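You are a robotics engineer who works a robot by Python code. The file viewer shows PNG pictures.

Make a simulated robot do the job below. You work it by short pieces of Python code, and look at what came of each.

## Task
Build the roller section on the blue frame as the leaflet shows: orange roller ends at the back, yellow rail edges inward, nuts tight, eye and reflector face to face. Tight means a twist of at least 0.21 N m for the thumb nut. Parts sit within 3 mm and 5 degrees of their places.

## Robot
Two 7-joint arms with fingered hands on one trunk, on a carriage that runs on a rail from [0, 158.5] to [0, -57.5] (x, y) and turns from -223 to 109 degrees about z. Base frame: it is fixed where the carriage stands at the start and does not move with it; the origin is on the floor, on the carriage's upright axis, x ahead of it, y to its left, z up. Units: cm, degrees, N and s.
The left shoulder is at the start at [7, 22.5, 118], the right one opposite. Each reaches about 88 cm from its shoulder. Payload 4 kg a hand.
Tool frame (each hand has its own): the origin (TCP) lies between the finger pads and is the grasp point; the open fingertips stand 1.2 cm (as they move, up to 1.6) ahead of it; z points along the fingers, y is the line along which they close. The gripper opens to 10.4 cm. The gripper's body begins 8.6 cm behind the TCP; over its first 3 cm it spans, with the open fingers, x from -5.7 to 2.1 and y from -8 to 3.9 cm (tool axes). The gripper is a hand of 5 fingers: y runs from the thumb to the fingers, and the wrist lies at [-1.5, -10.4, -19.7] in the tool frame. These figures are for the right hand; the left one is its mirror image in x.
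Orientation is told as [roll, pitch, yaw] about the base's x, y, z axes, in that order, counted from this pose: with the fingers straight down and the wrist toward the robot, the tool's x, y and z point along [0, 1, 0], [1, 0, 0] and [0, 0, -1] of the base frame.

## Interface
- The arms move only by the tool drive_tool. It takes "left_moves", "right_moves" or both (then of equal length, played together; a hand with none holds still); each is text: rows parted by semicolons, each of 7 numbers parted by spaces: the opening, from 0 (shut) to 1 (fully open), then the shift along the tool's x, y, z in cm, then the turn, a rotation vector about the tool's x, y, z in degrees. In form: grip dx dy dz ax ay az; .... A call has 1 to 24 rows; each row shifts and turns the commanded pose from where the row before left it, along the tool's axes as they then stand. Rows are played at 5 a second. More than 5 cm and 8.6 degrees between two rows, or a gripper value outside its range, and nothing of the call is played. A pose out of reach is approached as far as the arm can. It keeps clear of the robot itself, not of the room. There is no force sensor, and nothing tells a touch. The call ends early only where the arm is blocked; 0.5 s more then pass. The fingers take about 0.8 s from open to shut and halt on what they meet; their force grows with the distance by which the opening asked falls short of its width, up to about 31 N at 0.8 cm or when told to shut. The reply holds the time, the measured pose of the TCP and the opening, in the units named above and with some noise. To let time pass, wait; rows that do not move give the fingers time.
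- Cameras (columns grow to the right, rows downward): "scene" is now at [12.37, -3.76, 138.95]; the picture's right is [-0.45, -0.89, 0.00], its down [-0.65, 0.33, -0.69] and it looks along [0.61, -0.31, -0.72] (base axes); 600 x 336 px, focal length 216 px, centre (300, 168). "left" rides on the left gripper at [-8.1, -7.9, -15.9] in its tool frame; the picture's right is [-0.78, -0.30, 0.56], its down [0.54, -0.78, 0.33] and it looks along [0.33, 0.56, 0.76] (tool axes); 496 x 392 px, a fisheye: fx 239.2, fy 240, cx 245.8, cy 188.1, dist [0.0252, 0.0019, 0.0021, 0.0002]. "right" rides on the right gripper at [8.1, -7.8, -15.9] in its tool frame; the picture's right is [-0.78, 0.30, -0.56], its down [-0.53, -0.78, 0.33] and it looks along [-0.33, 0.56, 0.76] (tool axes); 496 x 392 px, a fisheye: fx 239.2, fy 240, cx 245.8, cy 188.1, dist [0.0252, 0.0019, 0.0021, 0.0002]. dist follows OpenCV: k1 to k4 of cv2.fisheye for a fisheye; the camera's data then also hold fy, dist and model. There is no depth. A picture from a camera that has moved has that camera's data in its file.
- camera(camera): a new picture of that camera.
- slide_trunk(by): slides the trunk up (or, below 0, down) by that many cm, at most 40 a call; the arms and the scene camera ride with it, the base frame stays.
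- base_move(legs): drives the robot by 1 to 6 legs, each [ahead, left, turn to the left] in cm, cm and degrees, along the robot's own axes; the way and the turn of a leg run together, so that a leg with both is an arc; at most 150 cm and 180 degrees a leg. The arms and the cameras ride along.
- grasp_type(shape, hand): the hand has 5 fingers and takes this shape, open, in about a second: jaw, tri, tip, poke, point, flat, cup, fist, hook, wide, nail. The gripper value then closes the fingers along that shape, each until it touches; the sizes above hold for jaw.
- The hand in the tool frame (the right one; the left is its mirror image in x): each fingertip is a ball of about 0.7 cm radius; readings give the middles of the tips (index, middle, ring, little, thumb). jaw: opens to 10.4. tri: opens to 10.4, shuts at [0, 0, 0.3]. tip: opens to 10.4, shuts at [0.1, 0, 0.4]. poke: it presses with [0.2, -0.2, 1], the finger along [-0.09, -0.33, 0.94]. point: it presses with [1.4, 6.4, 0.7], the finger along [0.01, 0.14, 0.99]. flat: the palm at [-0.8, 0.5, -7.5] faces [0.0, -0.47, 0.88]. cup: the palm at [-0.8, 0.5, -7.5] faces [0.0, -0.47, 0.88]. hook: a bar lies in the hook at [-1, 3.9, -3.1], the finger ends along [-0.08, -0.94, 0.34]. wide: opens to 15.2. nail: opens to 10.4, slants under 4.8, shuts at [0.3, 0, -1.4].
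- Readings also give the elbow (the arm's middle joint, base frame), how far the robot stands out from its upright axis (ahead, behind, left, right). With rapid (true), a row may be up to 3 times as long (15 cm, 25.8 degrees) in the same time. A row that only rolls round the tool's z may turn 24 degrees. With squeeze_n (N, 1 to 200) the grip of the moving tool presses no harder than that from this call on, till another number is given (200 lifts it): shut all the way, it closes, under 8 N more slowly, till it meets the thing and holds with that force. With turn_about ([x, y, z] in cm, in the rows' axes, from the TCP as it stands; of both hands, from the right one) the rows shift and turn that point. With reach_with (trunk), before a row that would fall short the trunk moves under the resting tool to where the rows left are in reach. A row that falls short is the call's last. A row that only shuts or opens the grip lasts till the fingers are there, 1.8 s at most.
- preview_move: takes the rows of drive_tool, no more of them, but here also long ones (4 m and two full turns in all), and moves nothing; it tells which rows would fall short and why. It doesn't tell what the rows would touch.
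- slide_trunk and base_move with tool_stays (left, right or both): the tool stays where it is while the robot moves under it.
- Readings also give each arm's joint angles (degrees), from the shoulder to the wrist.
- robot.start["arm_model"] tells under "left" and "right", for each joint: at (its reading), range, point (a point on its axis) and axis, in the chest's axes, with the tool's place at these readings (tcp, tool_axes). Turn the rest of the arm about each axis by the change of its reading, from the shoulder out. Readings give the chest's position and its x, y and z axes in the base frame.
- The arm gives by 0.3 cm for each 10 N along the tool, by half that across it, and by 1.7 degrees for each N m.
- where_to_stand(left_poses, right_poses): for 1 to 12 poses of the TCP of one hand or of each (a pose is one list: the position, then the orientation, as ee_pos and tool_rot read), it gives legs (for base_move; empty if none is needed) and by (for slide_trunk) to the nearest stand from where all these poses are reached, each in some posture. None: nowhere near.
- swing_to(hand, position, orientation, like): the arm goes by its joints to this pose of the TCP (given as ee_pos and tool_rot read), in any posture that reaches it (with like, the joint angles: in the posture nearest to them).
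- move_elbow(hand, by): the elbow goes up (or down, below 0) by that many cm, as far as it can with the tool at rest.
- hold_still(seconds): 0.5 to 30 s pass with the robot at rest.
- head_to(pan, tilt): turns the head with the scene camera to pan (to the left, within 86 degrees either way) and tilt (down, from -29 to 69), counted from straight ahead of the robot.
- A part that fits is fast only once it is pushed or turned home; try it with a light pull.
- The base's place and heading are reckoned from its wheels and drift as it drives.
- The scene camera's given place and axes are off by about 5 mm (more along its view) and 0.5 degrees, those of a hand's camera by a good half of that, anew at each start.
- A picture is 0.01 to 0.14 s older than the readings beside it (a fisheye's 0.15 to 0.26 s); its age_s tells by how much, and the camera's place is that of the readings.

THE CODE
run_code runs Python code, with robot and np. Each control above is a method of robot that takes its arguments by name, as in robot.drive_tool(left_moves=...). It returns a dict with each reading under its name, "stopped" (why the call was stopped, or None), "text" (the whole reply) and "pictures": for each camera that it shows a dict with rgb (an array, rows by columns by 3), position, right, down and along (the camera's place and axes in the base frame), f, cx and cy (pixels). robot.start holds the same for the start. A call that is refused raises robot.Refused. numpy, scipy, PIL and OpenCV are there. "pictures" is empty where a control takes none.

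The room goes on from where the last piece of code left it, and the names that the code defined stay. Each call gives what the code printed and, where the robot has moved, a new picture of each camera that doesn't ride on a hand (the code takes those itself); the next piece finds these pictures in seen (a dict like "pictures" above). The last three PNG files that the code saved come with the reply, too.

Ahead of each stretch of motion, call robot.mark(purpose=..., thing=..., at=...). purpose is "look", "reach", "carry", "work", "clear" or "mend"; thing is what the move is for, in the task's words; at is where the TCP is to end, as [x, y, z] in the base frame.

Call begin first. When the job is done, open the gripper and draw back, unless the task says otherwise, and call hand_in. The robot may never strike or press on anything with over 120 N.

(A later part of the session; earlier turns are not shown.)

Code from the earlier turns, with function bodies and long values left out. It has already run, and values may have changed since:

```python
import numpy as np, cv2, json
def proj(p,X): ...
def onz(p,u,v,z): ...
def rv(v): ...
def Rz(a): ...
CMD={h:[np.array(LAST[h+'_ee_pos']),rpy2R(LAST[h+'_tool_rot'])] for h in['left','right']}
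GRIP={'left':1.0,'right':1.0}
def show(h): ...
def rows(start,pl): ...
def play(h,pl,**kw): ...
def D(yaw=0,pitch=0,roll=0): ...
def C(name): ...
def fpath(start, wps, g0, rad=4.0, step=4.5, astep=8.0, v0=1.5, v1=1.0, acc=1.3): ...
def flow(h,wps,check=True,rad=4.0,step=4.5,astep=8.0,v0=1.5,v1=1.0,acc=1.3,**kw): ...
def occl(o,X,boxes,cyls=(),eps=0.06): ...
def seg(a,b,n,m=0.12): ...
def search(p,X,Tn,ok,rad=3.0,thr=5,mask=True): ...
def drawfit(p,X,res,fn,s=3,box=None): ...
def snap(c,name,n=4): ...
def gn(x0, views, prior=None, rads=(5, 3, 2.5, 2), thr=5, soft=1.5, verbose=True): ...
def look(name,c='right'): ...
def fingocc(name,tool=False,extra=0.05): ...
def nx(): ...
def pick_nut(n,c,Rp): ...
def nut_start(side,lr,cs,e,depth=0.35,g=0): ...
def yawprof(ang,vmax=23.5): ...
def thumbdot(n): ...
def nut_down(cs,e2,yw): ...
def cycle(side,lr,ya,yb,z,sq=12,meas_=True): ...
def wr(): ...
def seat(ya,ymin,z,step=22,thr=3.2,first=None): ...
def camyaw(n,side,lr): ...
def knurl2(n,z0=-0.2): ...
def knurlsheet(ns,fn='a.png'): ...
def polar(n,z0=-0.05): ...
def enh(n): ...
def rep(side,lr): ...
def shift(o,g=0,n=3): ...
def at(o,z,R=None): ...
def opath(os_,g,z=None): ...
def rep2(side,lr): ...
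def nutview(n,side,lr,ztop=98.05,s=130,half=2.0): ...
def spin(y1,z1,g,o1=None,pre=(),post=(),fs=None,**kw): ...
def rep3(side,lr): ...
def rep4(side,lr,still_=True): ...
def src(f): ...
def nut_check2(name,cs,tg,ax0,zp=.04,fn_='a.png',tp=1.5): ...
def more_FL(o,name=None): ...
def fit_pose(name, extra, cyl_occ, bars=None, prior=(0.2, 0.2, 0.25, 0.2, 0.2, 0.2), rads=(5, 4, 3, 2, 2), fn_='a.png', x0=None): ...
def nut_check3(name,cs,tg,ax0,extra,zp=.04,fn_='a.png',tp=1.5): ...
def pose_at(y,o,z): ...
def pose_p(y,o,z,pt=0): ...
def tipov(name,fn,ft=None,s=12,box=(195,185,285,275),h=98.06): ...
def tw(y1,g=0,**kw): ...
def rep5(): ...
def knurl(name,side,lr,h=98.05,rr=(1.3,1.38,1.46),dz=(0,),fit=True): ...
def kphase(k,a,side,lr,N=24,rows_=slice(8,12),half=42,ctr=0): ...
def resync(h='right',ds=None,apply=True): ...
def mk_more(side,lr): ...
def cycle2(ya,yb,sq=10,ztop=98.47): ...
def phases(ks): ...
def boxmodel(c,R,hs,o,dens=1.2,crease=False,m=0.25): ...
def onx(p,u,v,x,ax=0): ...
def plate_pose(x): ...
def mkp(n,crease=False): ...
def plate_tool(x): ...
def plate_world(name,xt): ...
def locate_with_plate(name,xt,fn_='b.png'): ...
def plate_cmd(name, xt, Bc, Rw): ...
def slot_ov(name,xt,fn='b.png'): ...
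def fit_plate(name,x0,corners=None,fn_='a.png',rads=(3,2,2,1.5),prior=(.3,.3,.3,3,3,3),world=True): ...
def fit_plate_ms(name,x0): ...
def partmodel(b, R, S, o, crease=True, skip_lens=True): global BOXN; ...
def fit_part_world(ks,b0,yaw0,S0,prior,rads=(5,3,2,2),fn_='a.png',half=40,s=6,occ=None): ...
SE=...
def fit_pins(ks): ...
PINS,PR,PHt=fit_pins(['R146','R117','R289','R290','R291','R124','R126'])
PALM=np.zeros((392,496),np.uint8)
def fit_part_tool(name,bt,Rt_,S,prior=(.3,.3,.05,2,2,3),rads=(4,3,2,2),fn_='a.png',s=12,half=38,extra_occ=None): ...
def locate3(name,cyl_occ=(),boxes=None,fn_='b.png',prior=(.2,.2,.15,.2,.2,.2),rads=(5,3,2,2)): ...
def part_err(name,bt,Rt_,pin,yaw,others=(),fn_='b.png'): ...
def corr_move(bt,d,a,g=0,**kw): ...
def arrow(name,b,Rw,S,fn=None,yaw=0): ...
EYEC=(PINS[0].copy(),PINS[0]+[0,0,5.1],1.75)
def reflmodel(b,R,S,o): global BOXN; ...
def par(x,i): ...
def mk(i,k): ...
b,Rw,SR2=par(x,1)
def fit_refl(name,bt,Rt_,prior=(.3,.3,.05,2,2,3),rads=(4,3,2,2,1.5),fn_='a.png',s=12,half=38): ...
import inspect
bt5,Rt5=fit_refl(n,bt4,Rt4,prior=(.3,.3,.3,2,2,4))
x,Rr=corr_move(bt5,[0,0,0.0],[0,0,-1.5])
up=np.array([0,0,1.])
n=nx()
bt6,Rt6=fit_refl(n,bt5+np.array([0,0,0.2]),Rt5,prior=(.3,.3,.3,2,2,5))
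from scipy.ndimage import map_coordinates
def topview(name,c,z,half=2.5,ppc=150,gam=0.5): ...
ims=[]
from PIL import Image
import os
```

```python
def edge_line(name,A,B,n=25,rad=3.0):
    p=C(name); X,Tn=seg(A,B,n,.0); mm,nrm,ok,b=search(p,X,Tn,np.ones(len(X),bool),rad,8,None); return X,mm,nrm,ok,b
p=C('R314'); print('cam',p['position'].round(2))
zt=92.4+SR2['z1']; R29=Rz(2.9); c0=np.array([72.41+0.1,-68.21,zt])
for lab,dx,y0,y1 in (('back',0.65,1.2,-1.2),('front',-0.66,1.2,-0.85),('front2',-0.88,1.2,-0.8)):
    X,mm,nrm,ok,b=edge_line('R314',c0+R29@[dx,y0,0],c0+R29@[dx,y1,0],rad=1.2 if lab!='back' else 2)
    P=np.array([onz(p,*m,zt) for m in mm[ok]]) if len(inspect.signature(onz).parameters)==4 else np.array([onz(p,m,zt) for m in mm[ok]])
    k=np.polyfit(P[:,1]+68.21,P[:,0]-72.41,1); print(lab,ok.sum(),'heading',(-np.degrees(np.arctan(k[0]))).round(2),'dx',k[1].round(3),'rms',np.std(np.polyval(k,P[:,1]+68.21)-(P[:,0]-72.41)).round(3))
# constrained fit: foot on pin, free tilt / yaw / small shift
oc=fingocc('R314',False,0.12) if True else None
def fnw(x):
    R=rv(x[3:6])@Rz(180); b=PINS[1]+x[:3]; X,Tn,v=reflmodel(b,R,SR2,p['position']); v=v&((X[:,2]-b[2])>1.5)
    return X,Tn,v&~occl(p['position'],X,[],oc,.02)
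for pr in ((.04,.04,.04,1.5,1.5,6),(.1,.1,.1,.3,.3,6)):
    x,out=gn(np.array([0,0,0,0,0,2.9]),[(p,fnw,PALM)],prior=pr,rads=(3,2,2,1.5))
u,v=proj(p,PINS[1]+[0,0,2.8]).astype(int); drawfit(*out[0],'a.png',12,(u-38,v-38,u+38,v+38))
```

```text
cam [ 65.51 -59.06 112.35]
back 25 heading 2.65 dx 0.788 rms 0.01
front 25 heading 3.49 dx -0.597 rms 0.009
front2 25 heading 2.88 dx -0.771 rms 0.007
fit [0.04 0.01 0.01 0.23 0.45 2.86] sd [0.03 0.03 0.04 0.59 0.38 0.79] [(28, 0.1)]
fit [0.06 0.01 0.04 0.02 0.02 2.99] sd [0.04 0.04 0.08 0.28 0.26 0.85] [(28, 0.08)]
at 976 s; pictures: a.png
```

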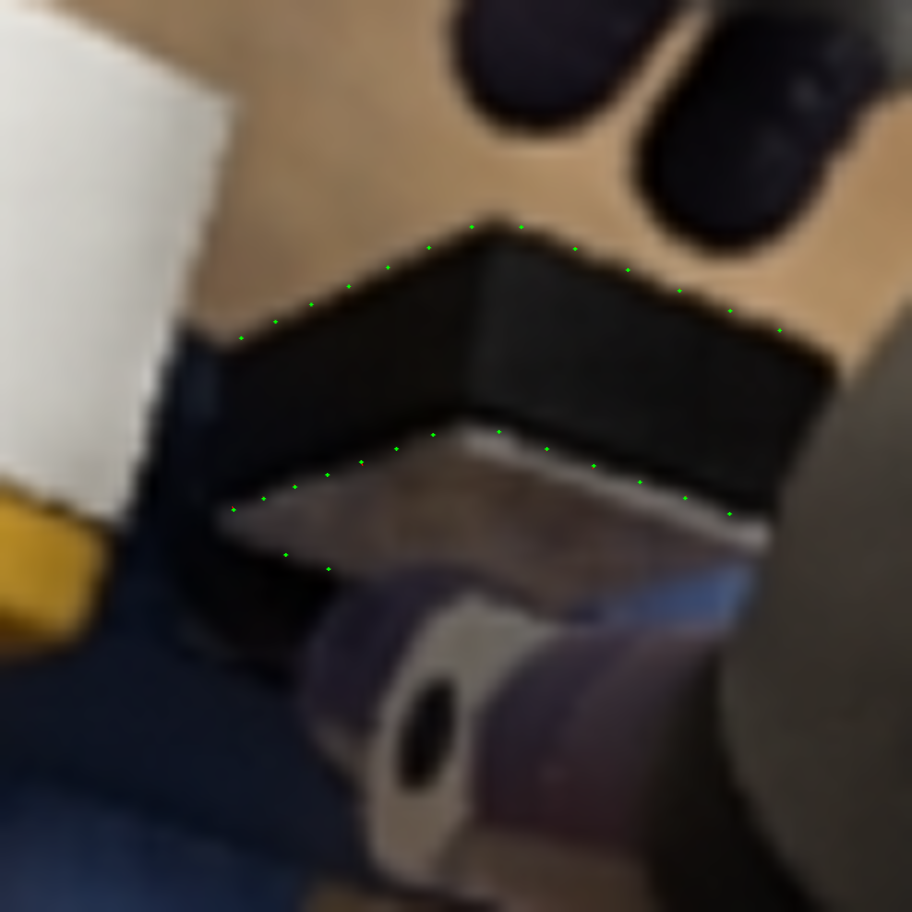

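```python
x0,R0=CMD['right'][0].copy(),CMD['right'][1].copy()
for tgt,Rr in (([60,-72,114],D(-5,0)),([58,-74,112],D(-5,0)),([62,-74,114],D(0,0)),([56,-78,112],D(0,0))):
    pl=fpath(CMD['right'],[(x0+[0,0,4.0],R0,0.35,2.0),(x0+[0,0,9.0],R0,0.6,4.0),(np.array(tgt,float),Rr,1.0)],GRIP['right'],4.0,4.5,8.0,1.0,1.0,1.3)
    t=robot.preview_move(right_moves='; '.join(rows(CMD['right'],pl)))['text']
    print(tgt,len(pl),t[:300])
print(np.array([np.r_[q[0],q[2]] for q in pl]).round(2))
```

```text
[60, -72, 114] 9 every row is in reach
right fingertips at the last pose, as now bent (base frame): [[62.4, -71.4, 113.5], [62.2, -73.1, 113.5], [59.1, -74.4, 119.4], [58.9, -75.5, 120.1], [57.7, -71.8, 113.6]]
[58, -74, 112] 9 every row is in reach
right fingertips at the last pose, as now bent (base frame): [[60.4, -73.4, 111.5], [60.2, -75.1, 111.5], [57.1, -76.5, 117.4], [56.9, -77.5, 118.1], [55.7, -73.8, 111.6]]
[62, -74, 114] 9 every row is in reach
right fingertips at the last pose, as now bent (base frame): [[64.3, -73.2, 113.5], [64.2, -74.9, 113.5], [61.3, -76.5, 119.4], [61.2, -77.6, 120.1], [59.6, -74.0, 113.6]]
[56, -78, 112] 10 every row is in reach
right fingertips at the last pose, as now bent (base frame): [[58.3, -77.2, 111.5], [58.2, -78.9, 111.5], [55.3, -80.5, 117.4], [55.2, -81.6, 118.1], [53.6, -78.0, 111.6]]
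[[ 72.72 -68.12  97.81   0.31]
 [ 72.72 -68.12  99.88   0.34]
 [ 72.72 -68.12 103.11   0.46]
 [ 70.99 -69.13 106.35   0.63]
 [ 67.73 -71.06 107.73   0.72]
 [ 64.41 -73.03 108.94   0.8 ]
 [ 61.09 -74.99 110.15   0.88]
 [ 58.43 -76.56 111.11   0.94]
 [ 56.74 -77.56 111.73   0.98]
 [ 56.   -78.   112.     1.  ]]
at 976 s; pictures: scene
```

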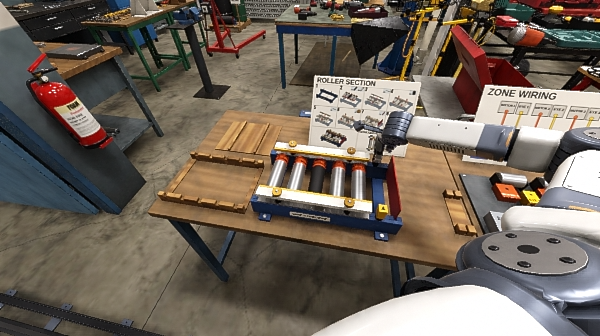

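```python
robot.mark(purpose='clear',thing='reflector',at=[56,-74,113])
flow('right',[(x0+[0,0,4.0],R0,0.35,2.0),(x0+[0,0,9.0],R0,0.6,4.0),(np.array([56,-74,113.]),D(-3,0),1.0)],v0=1.0,v1=1.0)
show('right')
n=nx(); look(n)
REFC=(PINS[1],PINS[1]+[0,0,5.2],1.8)
locate3(n,[EYEC,REFC],fn_='b.png')
```

```text
right t 978.2 pos [ 55.95 -74.07 112.82] rot [-0.2, 0.0, -3.0] gap 9.89 | meas-cmd [-0.05 -0.07 -0.18] [-0.2   0.01  0.  ] 
   q [59.4, 118.5, -60.4, 139.4, 64.6, -67.7, 75.0] elbow [28.72, -101.95, 137.32] chest [-0.02, -56.81, 128.96]
fit [-0.01 -0.03 -0.18  0.06  0.09  0.08] sd [0.03 0.02 0.03 0.06 0.09 0.03] [(177, 0.24)]
at 979 s; pictures: scene, b.png
```

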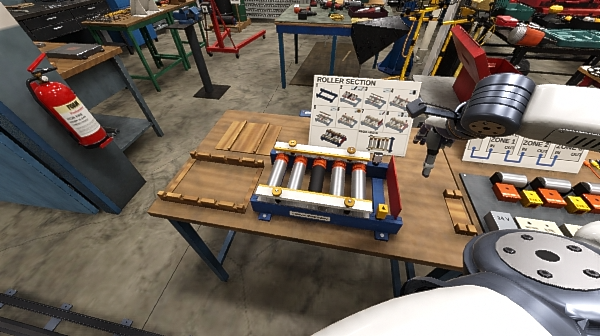

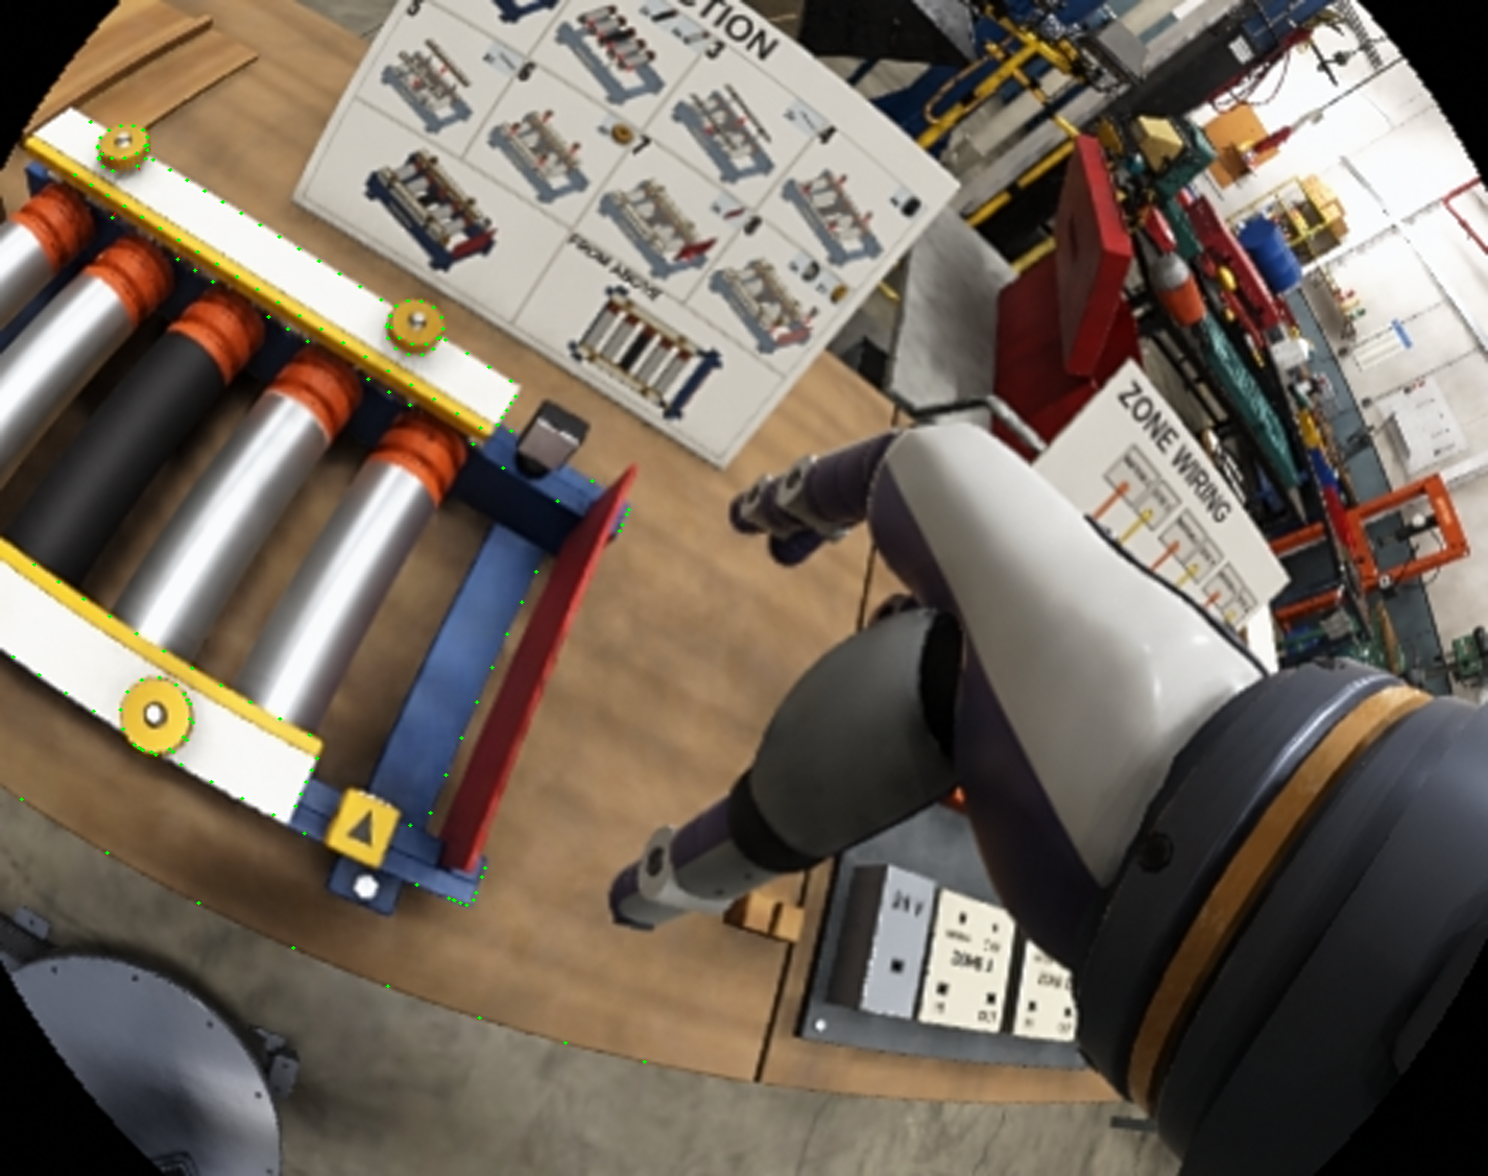

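```python
p=C(n)
im1=arrow(n,PINS[0],np.eye(3),SE)
def fnw(x):
    R=rv(x[3:6])@Rz(180); b=PINS[1]+x[:3]; X,Tn,v=reflmodel(b,R,SR2,p['position']); return X,Tn,v
for pr in ((.05,.05,.1,1.5,1.5,6),(.1,.1,.1,.3,.3,6)):
    x,out=gn(np.array([0,0,0,0,0,2.9]),[(p,fnw,None)],prior=pr,rads=(2,2,1.5,1.5))
u,v=proj(p,PINS[1]+[0,0,2.8]).astype(int); drawfit(*out[0],'a.png',16,(u-25,v-25,u+25,v+25))
e1=topview(n,PINS[0],92.4+SE['z1'],gam=1).copy(); e2=topview(n,PINS[1],92.4+SR2['z1']).copy()
for im in (e1,e2):
    N=im.shape[0]
    for k in (-1.4,0,1.4):
        cv2.line(im,(0,int(N/2-k*150)),(N,int(N/2-k*150)),(0,255,0),1); cv2.line(im,(int(N/2+k*150),0),(int(N/2+k*150),N),(0,255,0),1)
cv2.imwrite('b.png',np.hstack([e1,e2])[...,::-1])
s=robot.camera(camera='scene')['pictures']['scene']['rgb']
cv2.imwrite('c.png',cv2.resize(s[65:255,225:425],None,fx=6,fy=6,interpolation=cv2.INTER_CUBIC)[...,::-1])
print(SE)
```

```text
R315 arrow axis 1.2, base normal 1.0 centre off 0.01
fit [ 0.05  0.02  0.06  0.38 -0.53  5.44] sd [0.04 0.02 0.07 0.41 0.49 1.06] [(52, 0.18)]
fit [ 0.09 -0.   -0.02  0.14 -0.16  5.33] sd [0.06 0.02 0.08 0.25 0.26 1.06] [(52, 0.18)]
{'hx': np.float64(1.2624824621771185), 'hy': np.float64(1.1604572076545374), 'z0': np.float64(1.4072298009108102), 'z1': np.float64(4.966665301959138), 'r': np.float64(1.1453952518317), 'cx': np.float64(0.01351167098264773)}
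at 979 s; pictures: a.png, b.png, c.png
```

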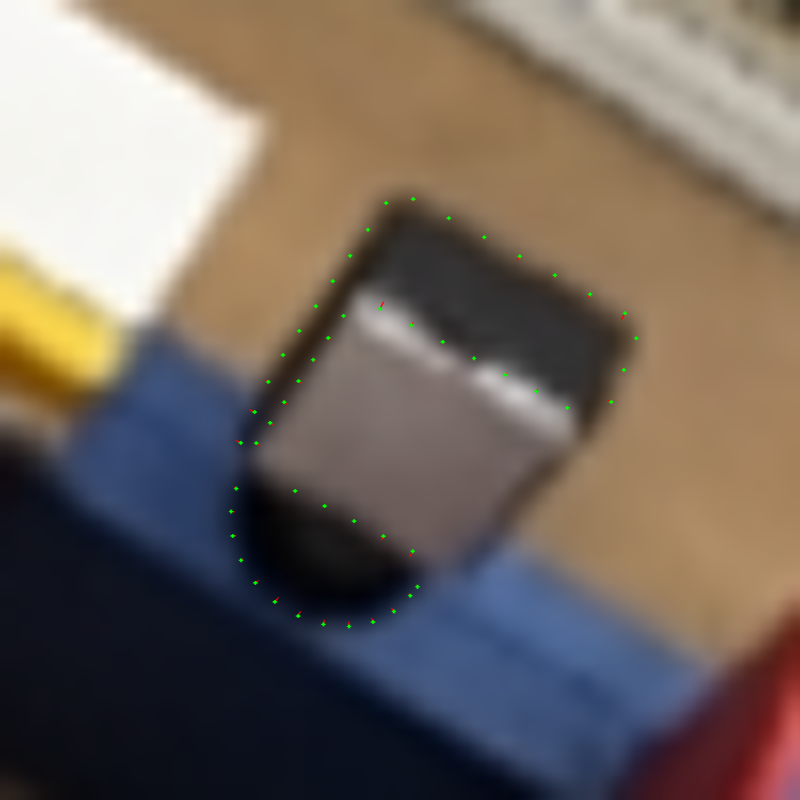

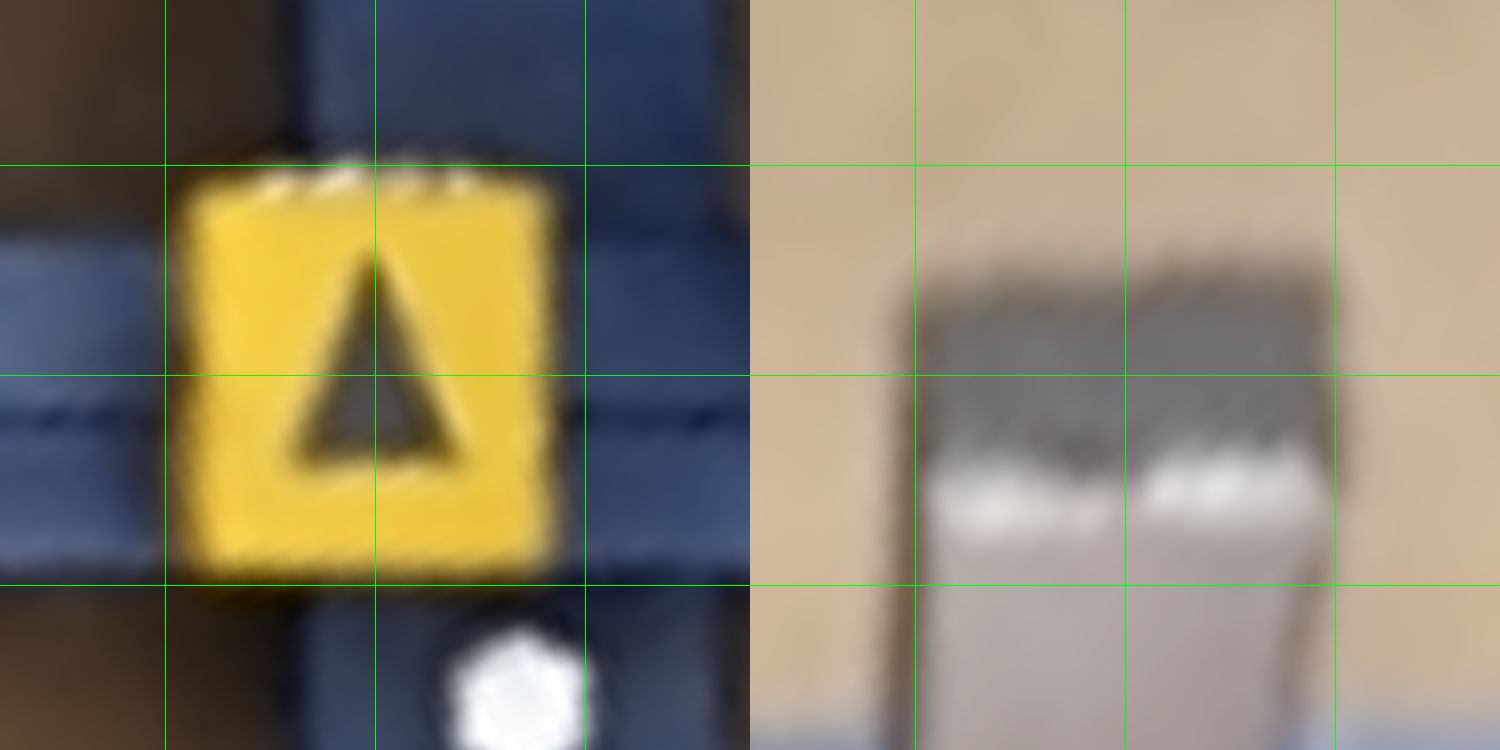

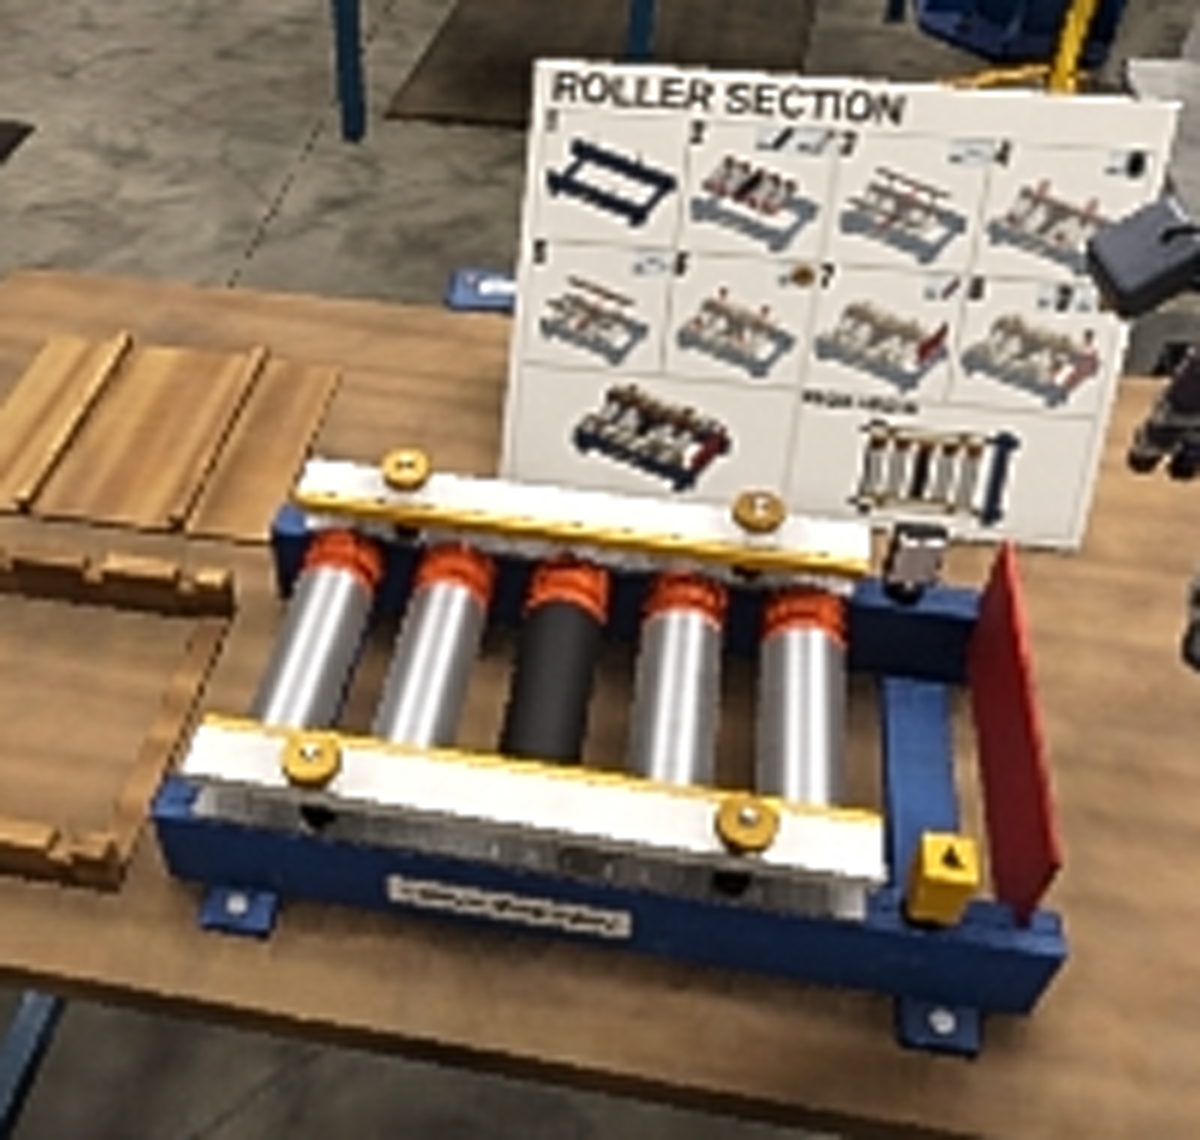

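```python
names=['R315']
for i in range(4):
    m_=nx(); snap('right',m_); locate3(m_,[EYEC,REFC],fn_=None); names.append(m_)
def profile_heading(name,z,dx0,dx1,y0,y1,kind,chan=None):
    # rectify a strip on plane z, find the edge (or ridge) position per column, fit a line
    p=C(name); xs=np.arange(dx0,dx1,.005); ys=np.linspace(y0,y1,60)
    XX,YY=np.meshgrid(xs,ys); P=np.stack([72.41+XX,-68.21+YY,np.full_like(XX,z)],-1).reshape(-1,3)
    uv=proj(p,P).reshape(len(ys),len(xs),2); g=p['rgb'].astype(float).mean(2)
    I=map_coordinates(g,[uv[...,1],uv[...,0]],order=3)
    if kind=='step':
        a,b=I[:,:8].mean(),I[:,-8:].mean(); pos=xs[0]+((b-I)/(b-a)).sum(1)*.005
    else:
        w=np.clip(I-np.maximum(I[:,:4].mean(),I[:,-4:].mean()),0,None); pos=(w*xs).sum(1)/w.sum(1)
    k=np.polyfit(ys,pos,1); return round(-np.degrees(np.arctan(k[0])),2),round(k[1],3),round(np.std(np.polyval(k,ys)-pos),3)
for nm in names:
    print(nm,'back',profile_heading(nm,zt,.2,1.2,-1.1,1.15,'step'),'band',profile_heading(nm,zt,-1.3,-.35,-1.05,1.1,'ridge'),'front step',profile_heading(nm,zt,-1.6,-.1,-1.05,1.1,'step'))
nm='R314'; print(nm,'back',profile_heading(nm,zt,.45,1.05,-1.2,1.3,'step'),'band',profile_heading(nm,zt,-.95,-.35,-.85,1.15,'ridge'))
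# joint fit of both views with the sizes free
p4=C('R314'); oc4=oc
def mkS(x):
    S=dict(SR2); 
    for k_,j in (('hx',6),('hy',7),('fp',8),('fy',9),('f0',10),('f1',11),('z1',12),('cx',13)): S[k_]=SR2[k_]+x[j]
    return S
def fA(x):
    R=rv(x[3:6])@Rz(180); b=PINS[1]+x[:3]; X,Tn,v=reflmodel(b,R,mkS(x),p4['position']); v=v&((X[:,2]-b[2])>1.5); return X,Tn,v&~occl(p4['position'],X,[],oc4,.02)
def mkf(nm):
    q=C(nm)
    def f(x):
        R=rv(x[3:6])@Rz(180); b=PINS[1]+x[:3]+np.r_[x[14:16],0]; return reflmodel(b,R,mkS(x),q['position'])
    return (q,f,None)
x0_=np.zeros(16); x0_[5]=3.5
x,out=gn(x0_,[(p4,fA,PALM),mkf(names[0])],prior=[.06,.06,.08,1,1,8]+[.05]*8+[.05,.05],rads=(2,2,1.5,1.5))
x,out=gn(x0_,[mkf(names[0])],prior=[.06,.06,.08,1,1,8]+[.05]*8+[.05,.05],rads=(2,2,1.5,1.5))
cv2.imwrite('b.png',np.hstack([topview(nm,PINS[1]+[-1.2,0,0],zt,half=3.2,ppc=70) for nm in names[:4]])[...,::-1])
```

```text
fit [-0.02 -0.03 -0.18  0.06  0.08  0.07] sd [0.03 0.02 0.03 0.06 0.09 0.03] [(177, 0.24)]
fit [-0.01 -0.03 -0.18  0.06  0.09  0.08] sd [0.03 0.02 0.03 0.06 0.09 0.03] [(177, 0.24)]
fit [-0.02 -0.03 -0.18  0.07  0.09  0.07] sd [0.03 0.02 0.03 0.06 0.09 0.03] [(177, 0.25)]
fit [-0.02 -0.03 -0.18  0.07  0.08  0.08] sd [0.03 0.02 0.03 0.06 0.09 0.03] [(177, 0.24)]
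R315 back (np.float64(2.57), np.float64(0.749), np.float64(0.022)) band (np.float64(5.34), np.float64(-0.886), np.float64(0.05)) front step (np.float64(-0.5), np.float64(-0.24), np.float64(0.19))
R316 back (np.float64(2.63), np.float64(0.751), np.float64(0.023)) band (np.float64(5.42), np.float64(-0.885), np.float64(0.05)) front step (np.float64(-0.71), np.float64(-0.236), np.float64(0.193))
R317 back (np.float64(2.57), np.float64(0.75), np.float64(0.022)) band (np.float64(5.36), np.float64(-0.885), np.float64(0.05)) front step (np.float64(-0.46), np.float64(-0.236), np.float64(0.192))
R318 back (np.float64(2.6), np.float64(0.748), np.float64(0.022)) band (np.float64(5.33), np.float64(-0.888), np.float64(0.048)) front step (np.float64(-0.73), np.float64(-0.242), np.float64(0.191))
R319 back (np.float64(2.58), np.float64(0.751), np.float64(0.022)) band (np.float64(5.33), np.float64(-0.886), np.float64(0.051)) front step (np.float64(-0.64), np.float64(-0.242), np.float64(0.191))
R314 back (np.float64(3.02), np.float64(0.793), np.float64(0.012)) band (np.float64(1.82), np.float64(-0.715), np.float64(0.019))
fit [ 0.1   0.02  0.01  0.17 -0.02  3.25 -0.01 -0.    0.01 -0.04 -0.02 -0.02 -0.01  0.02 -0.02 -0.01] sd [0.03 0.04 0.06 0.39 0.48 0.83 0.01 0.02 0.03 0.03 0.04 0.04 0.04 0.04 0.03 0.03] [(28, 0.16), (52, 0.14)]
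fit [ 0.05  0.01  0.04  0.16 -0.3   4.12 -0.01  0.    0.02 -0.05 -0.01  0.01 -0.02  0.03  0.03  0.01] sd [0.05 0.04 0.07 0.43 0.63 1.33 0.03 0.02 0.04 0.03 0.05 0.05 0.05 0.04 0.04 0.04] [(52, 0.1)]
at 979 s; pictures: b.png
```

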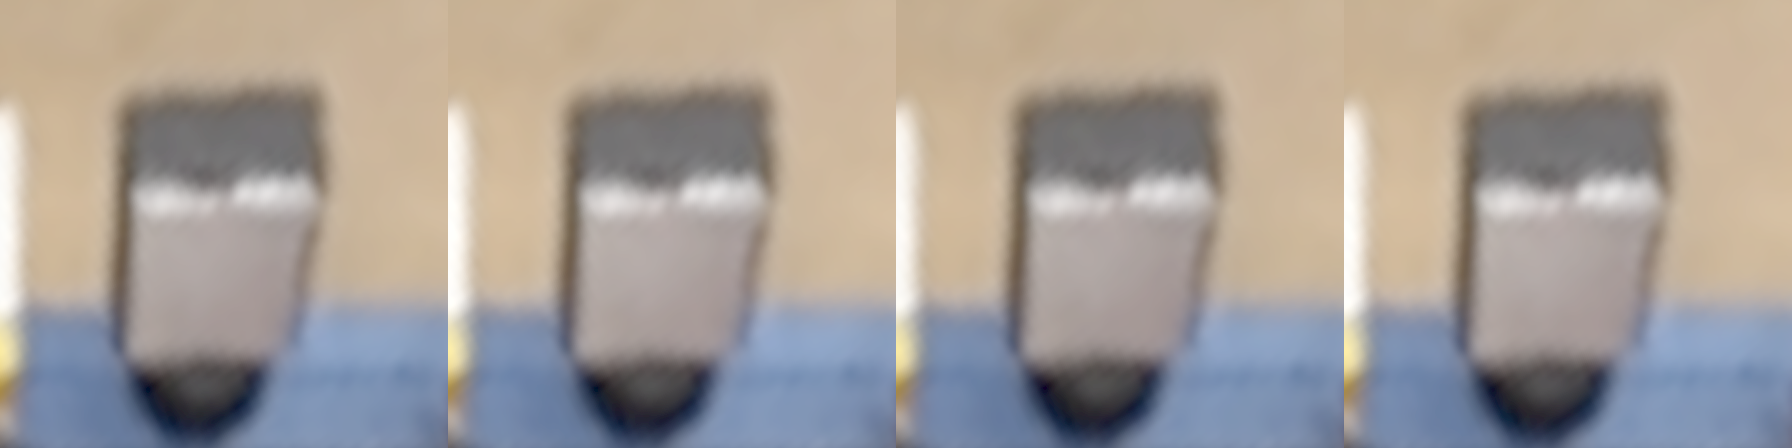

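Request:
hand_in()

```text
Handed in.
```

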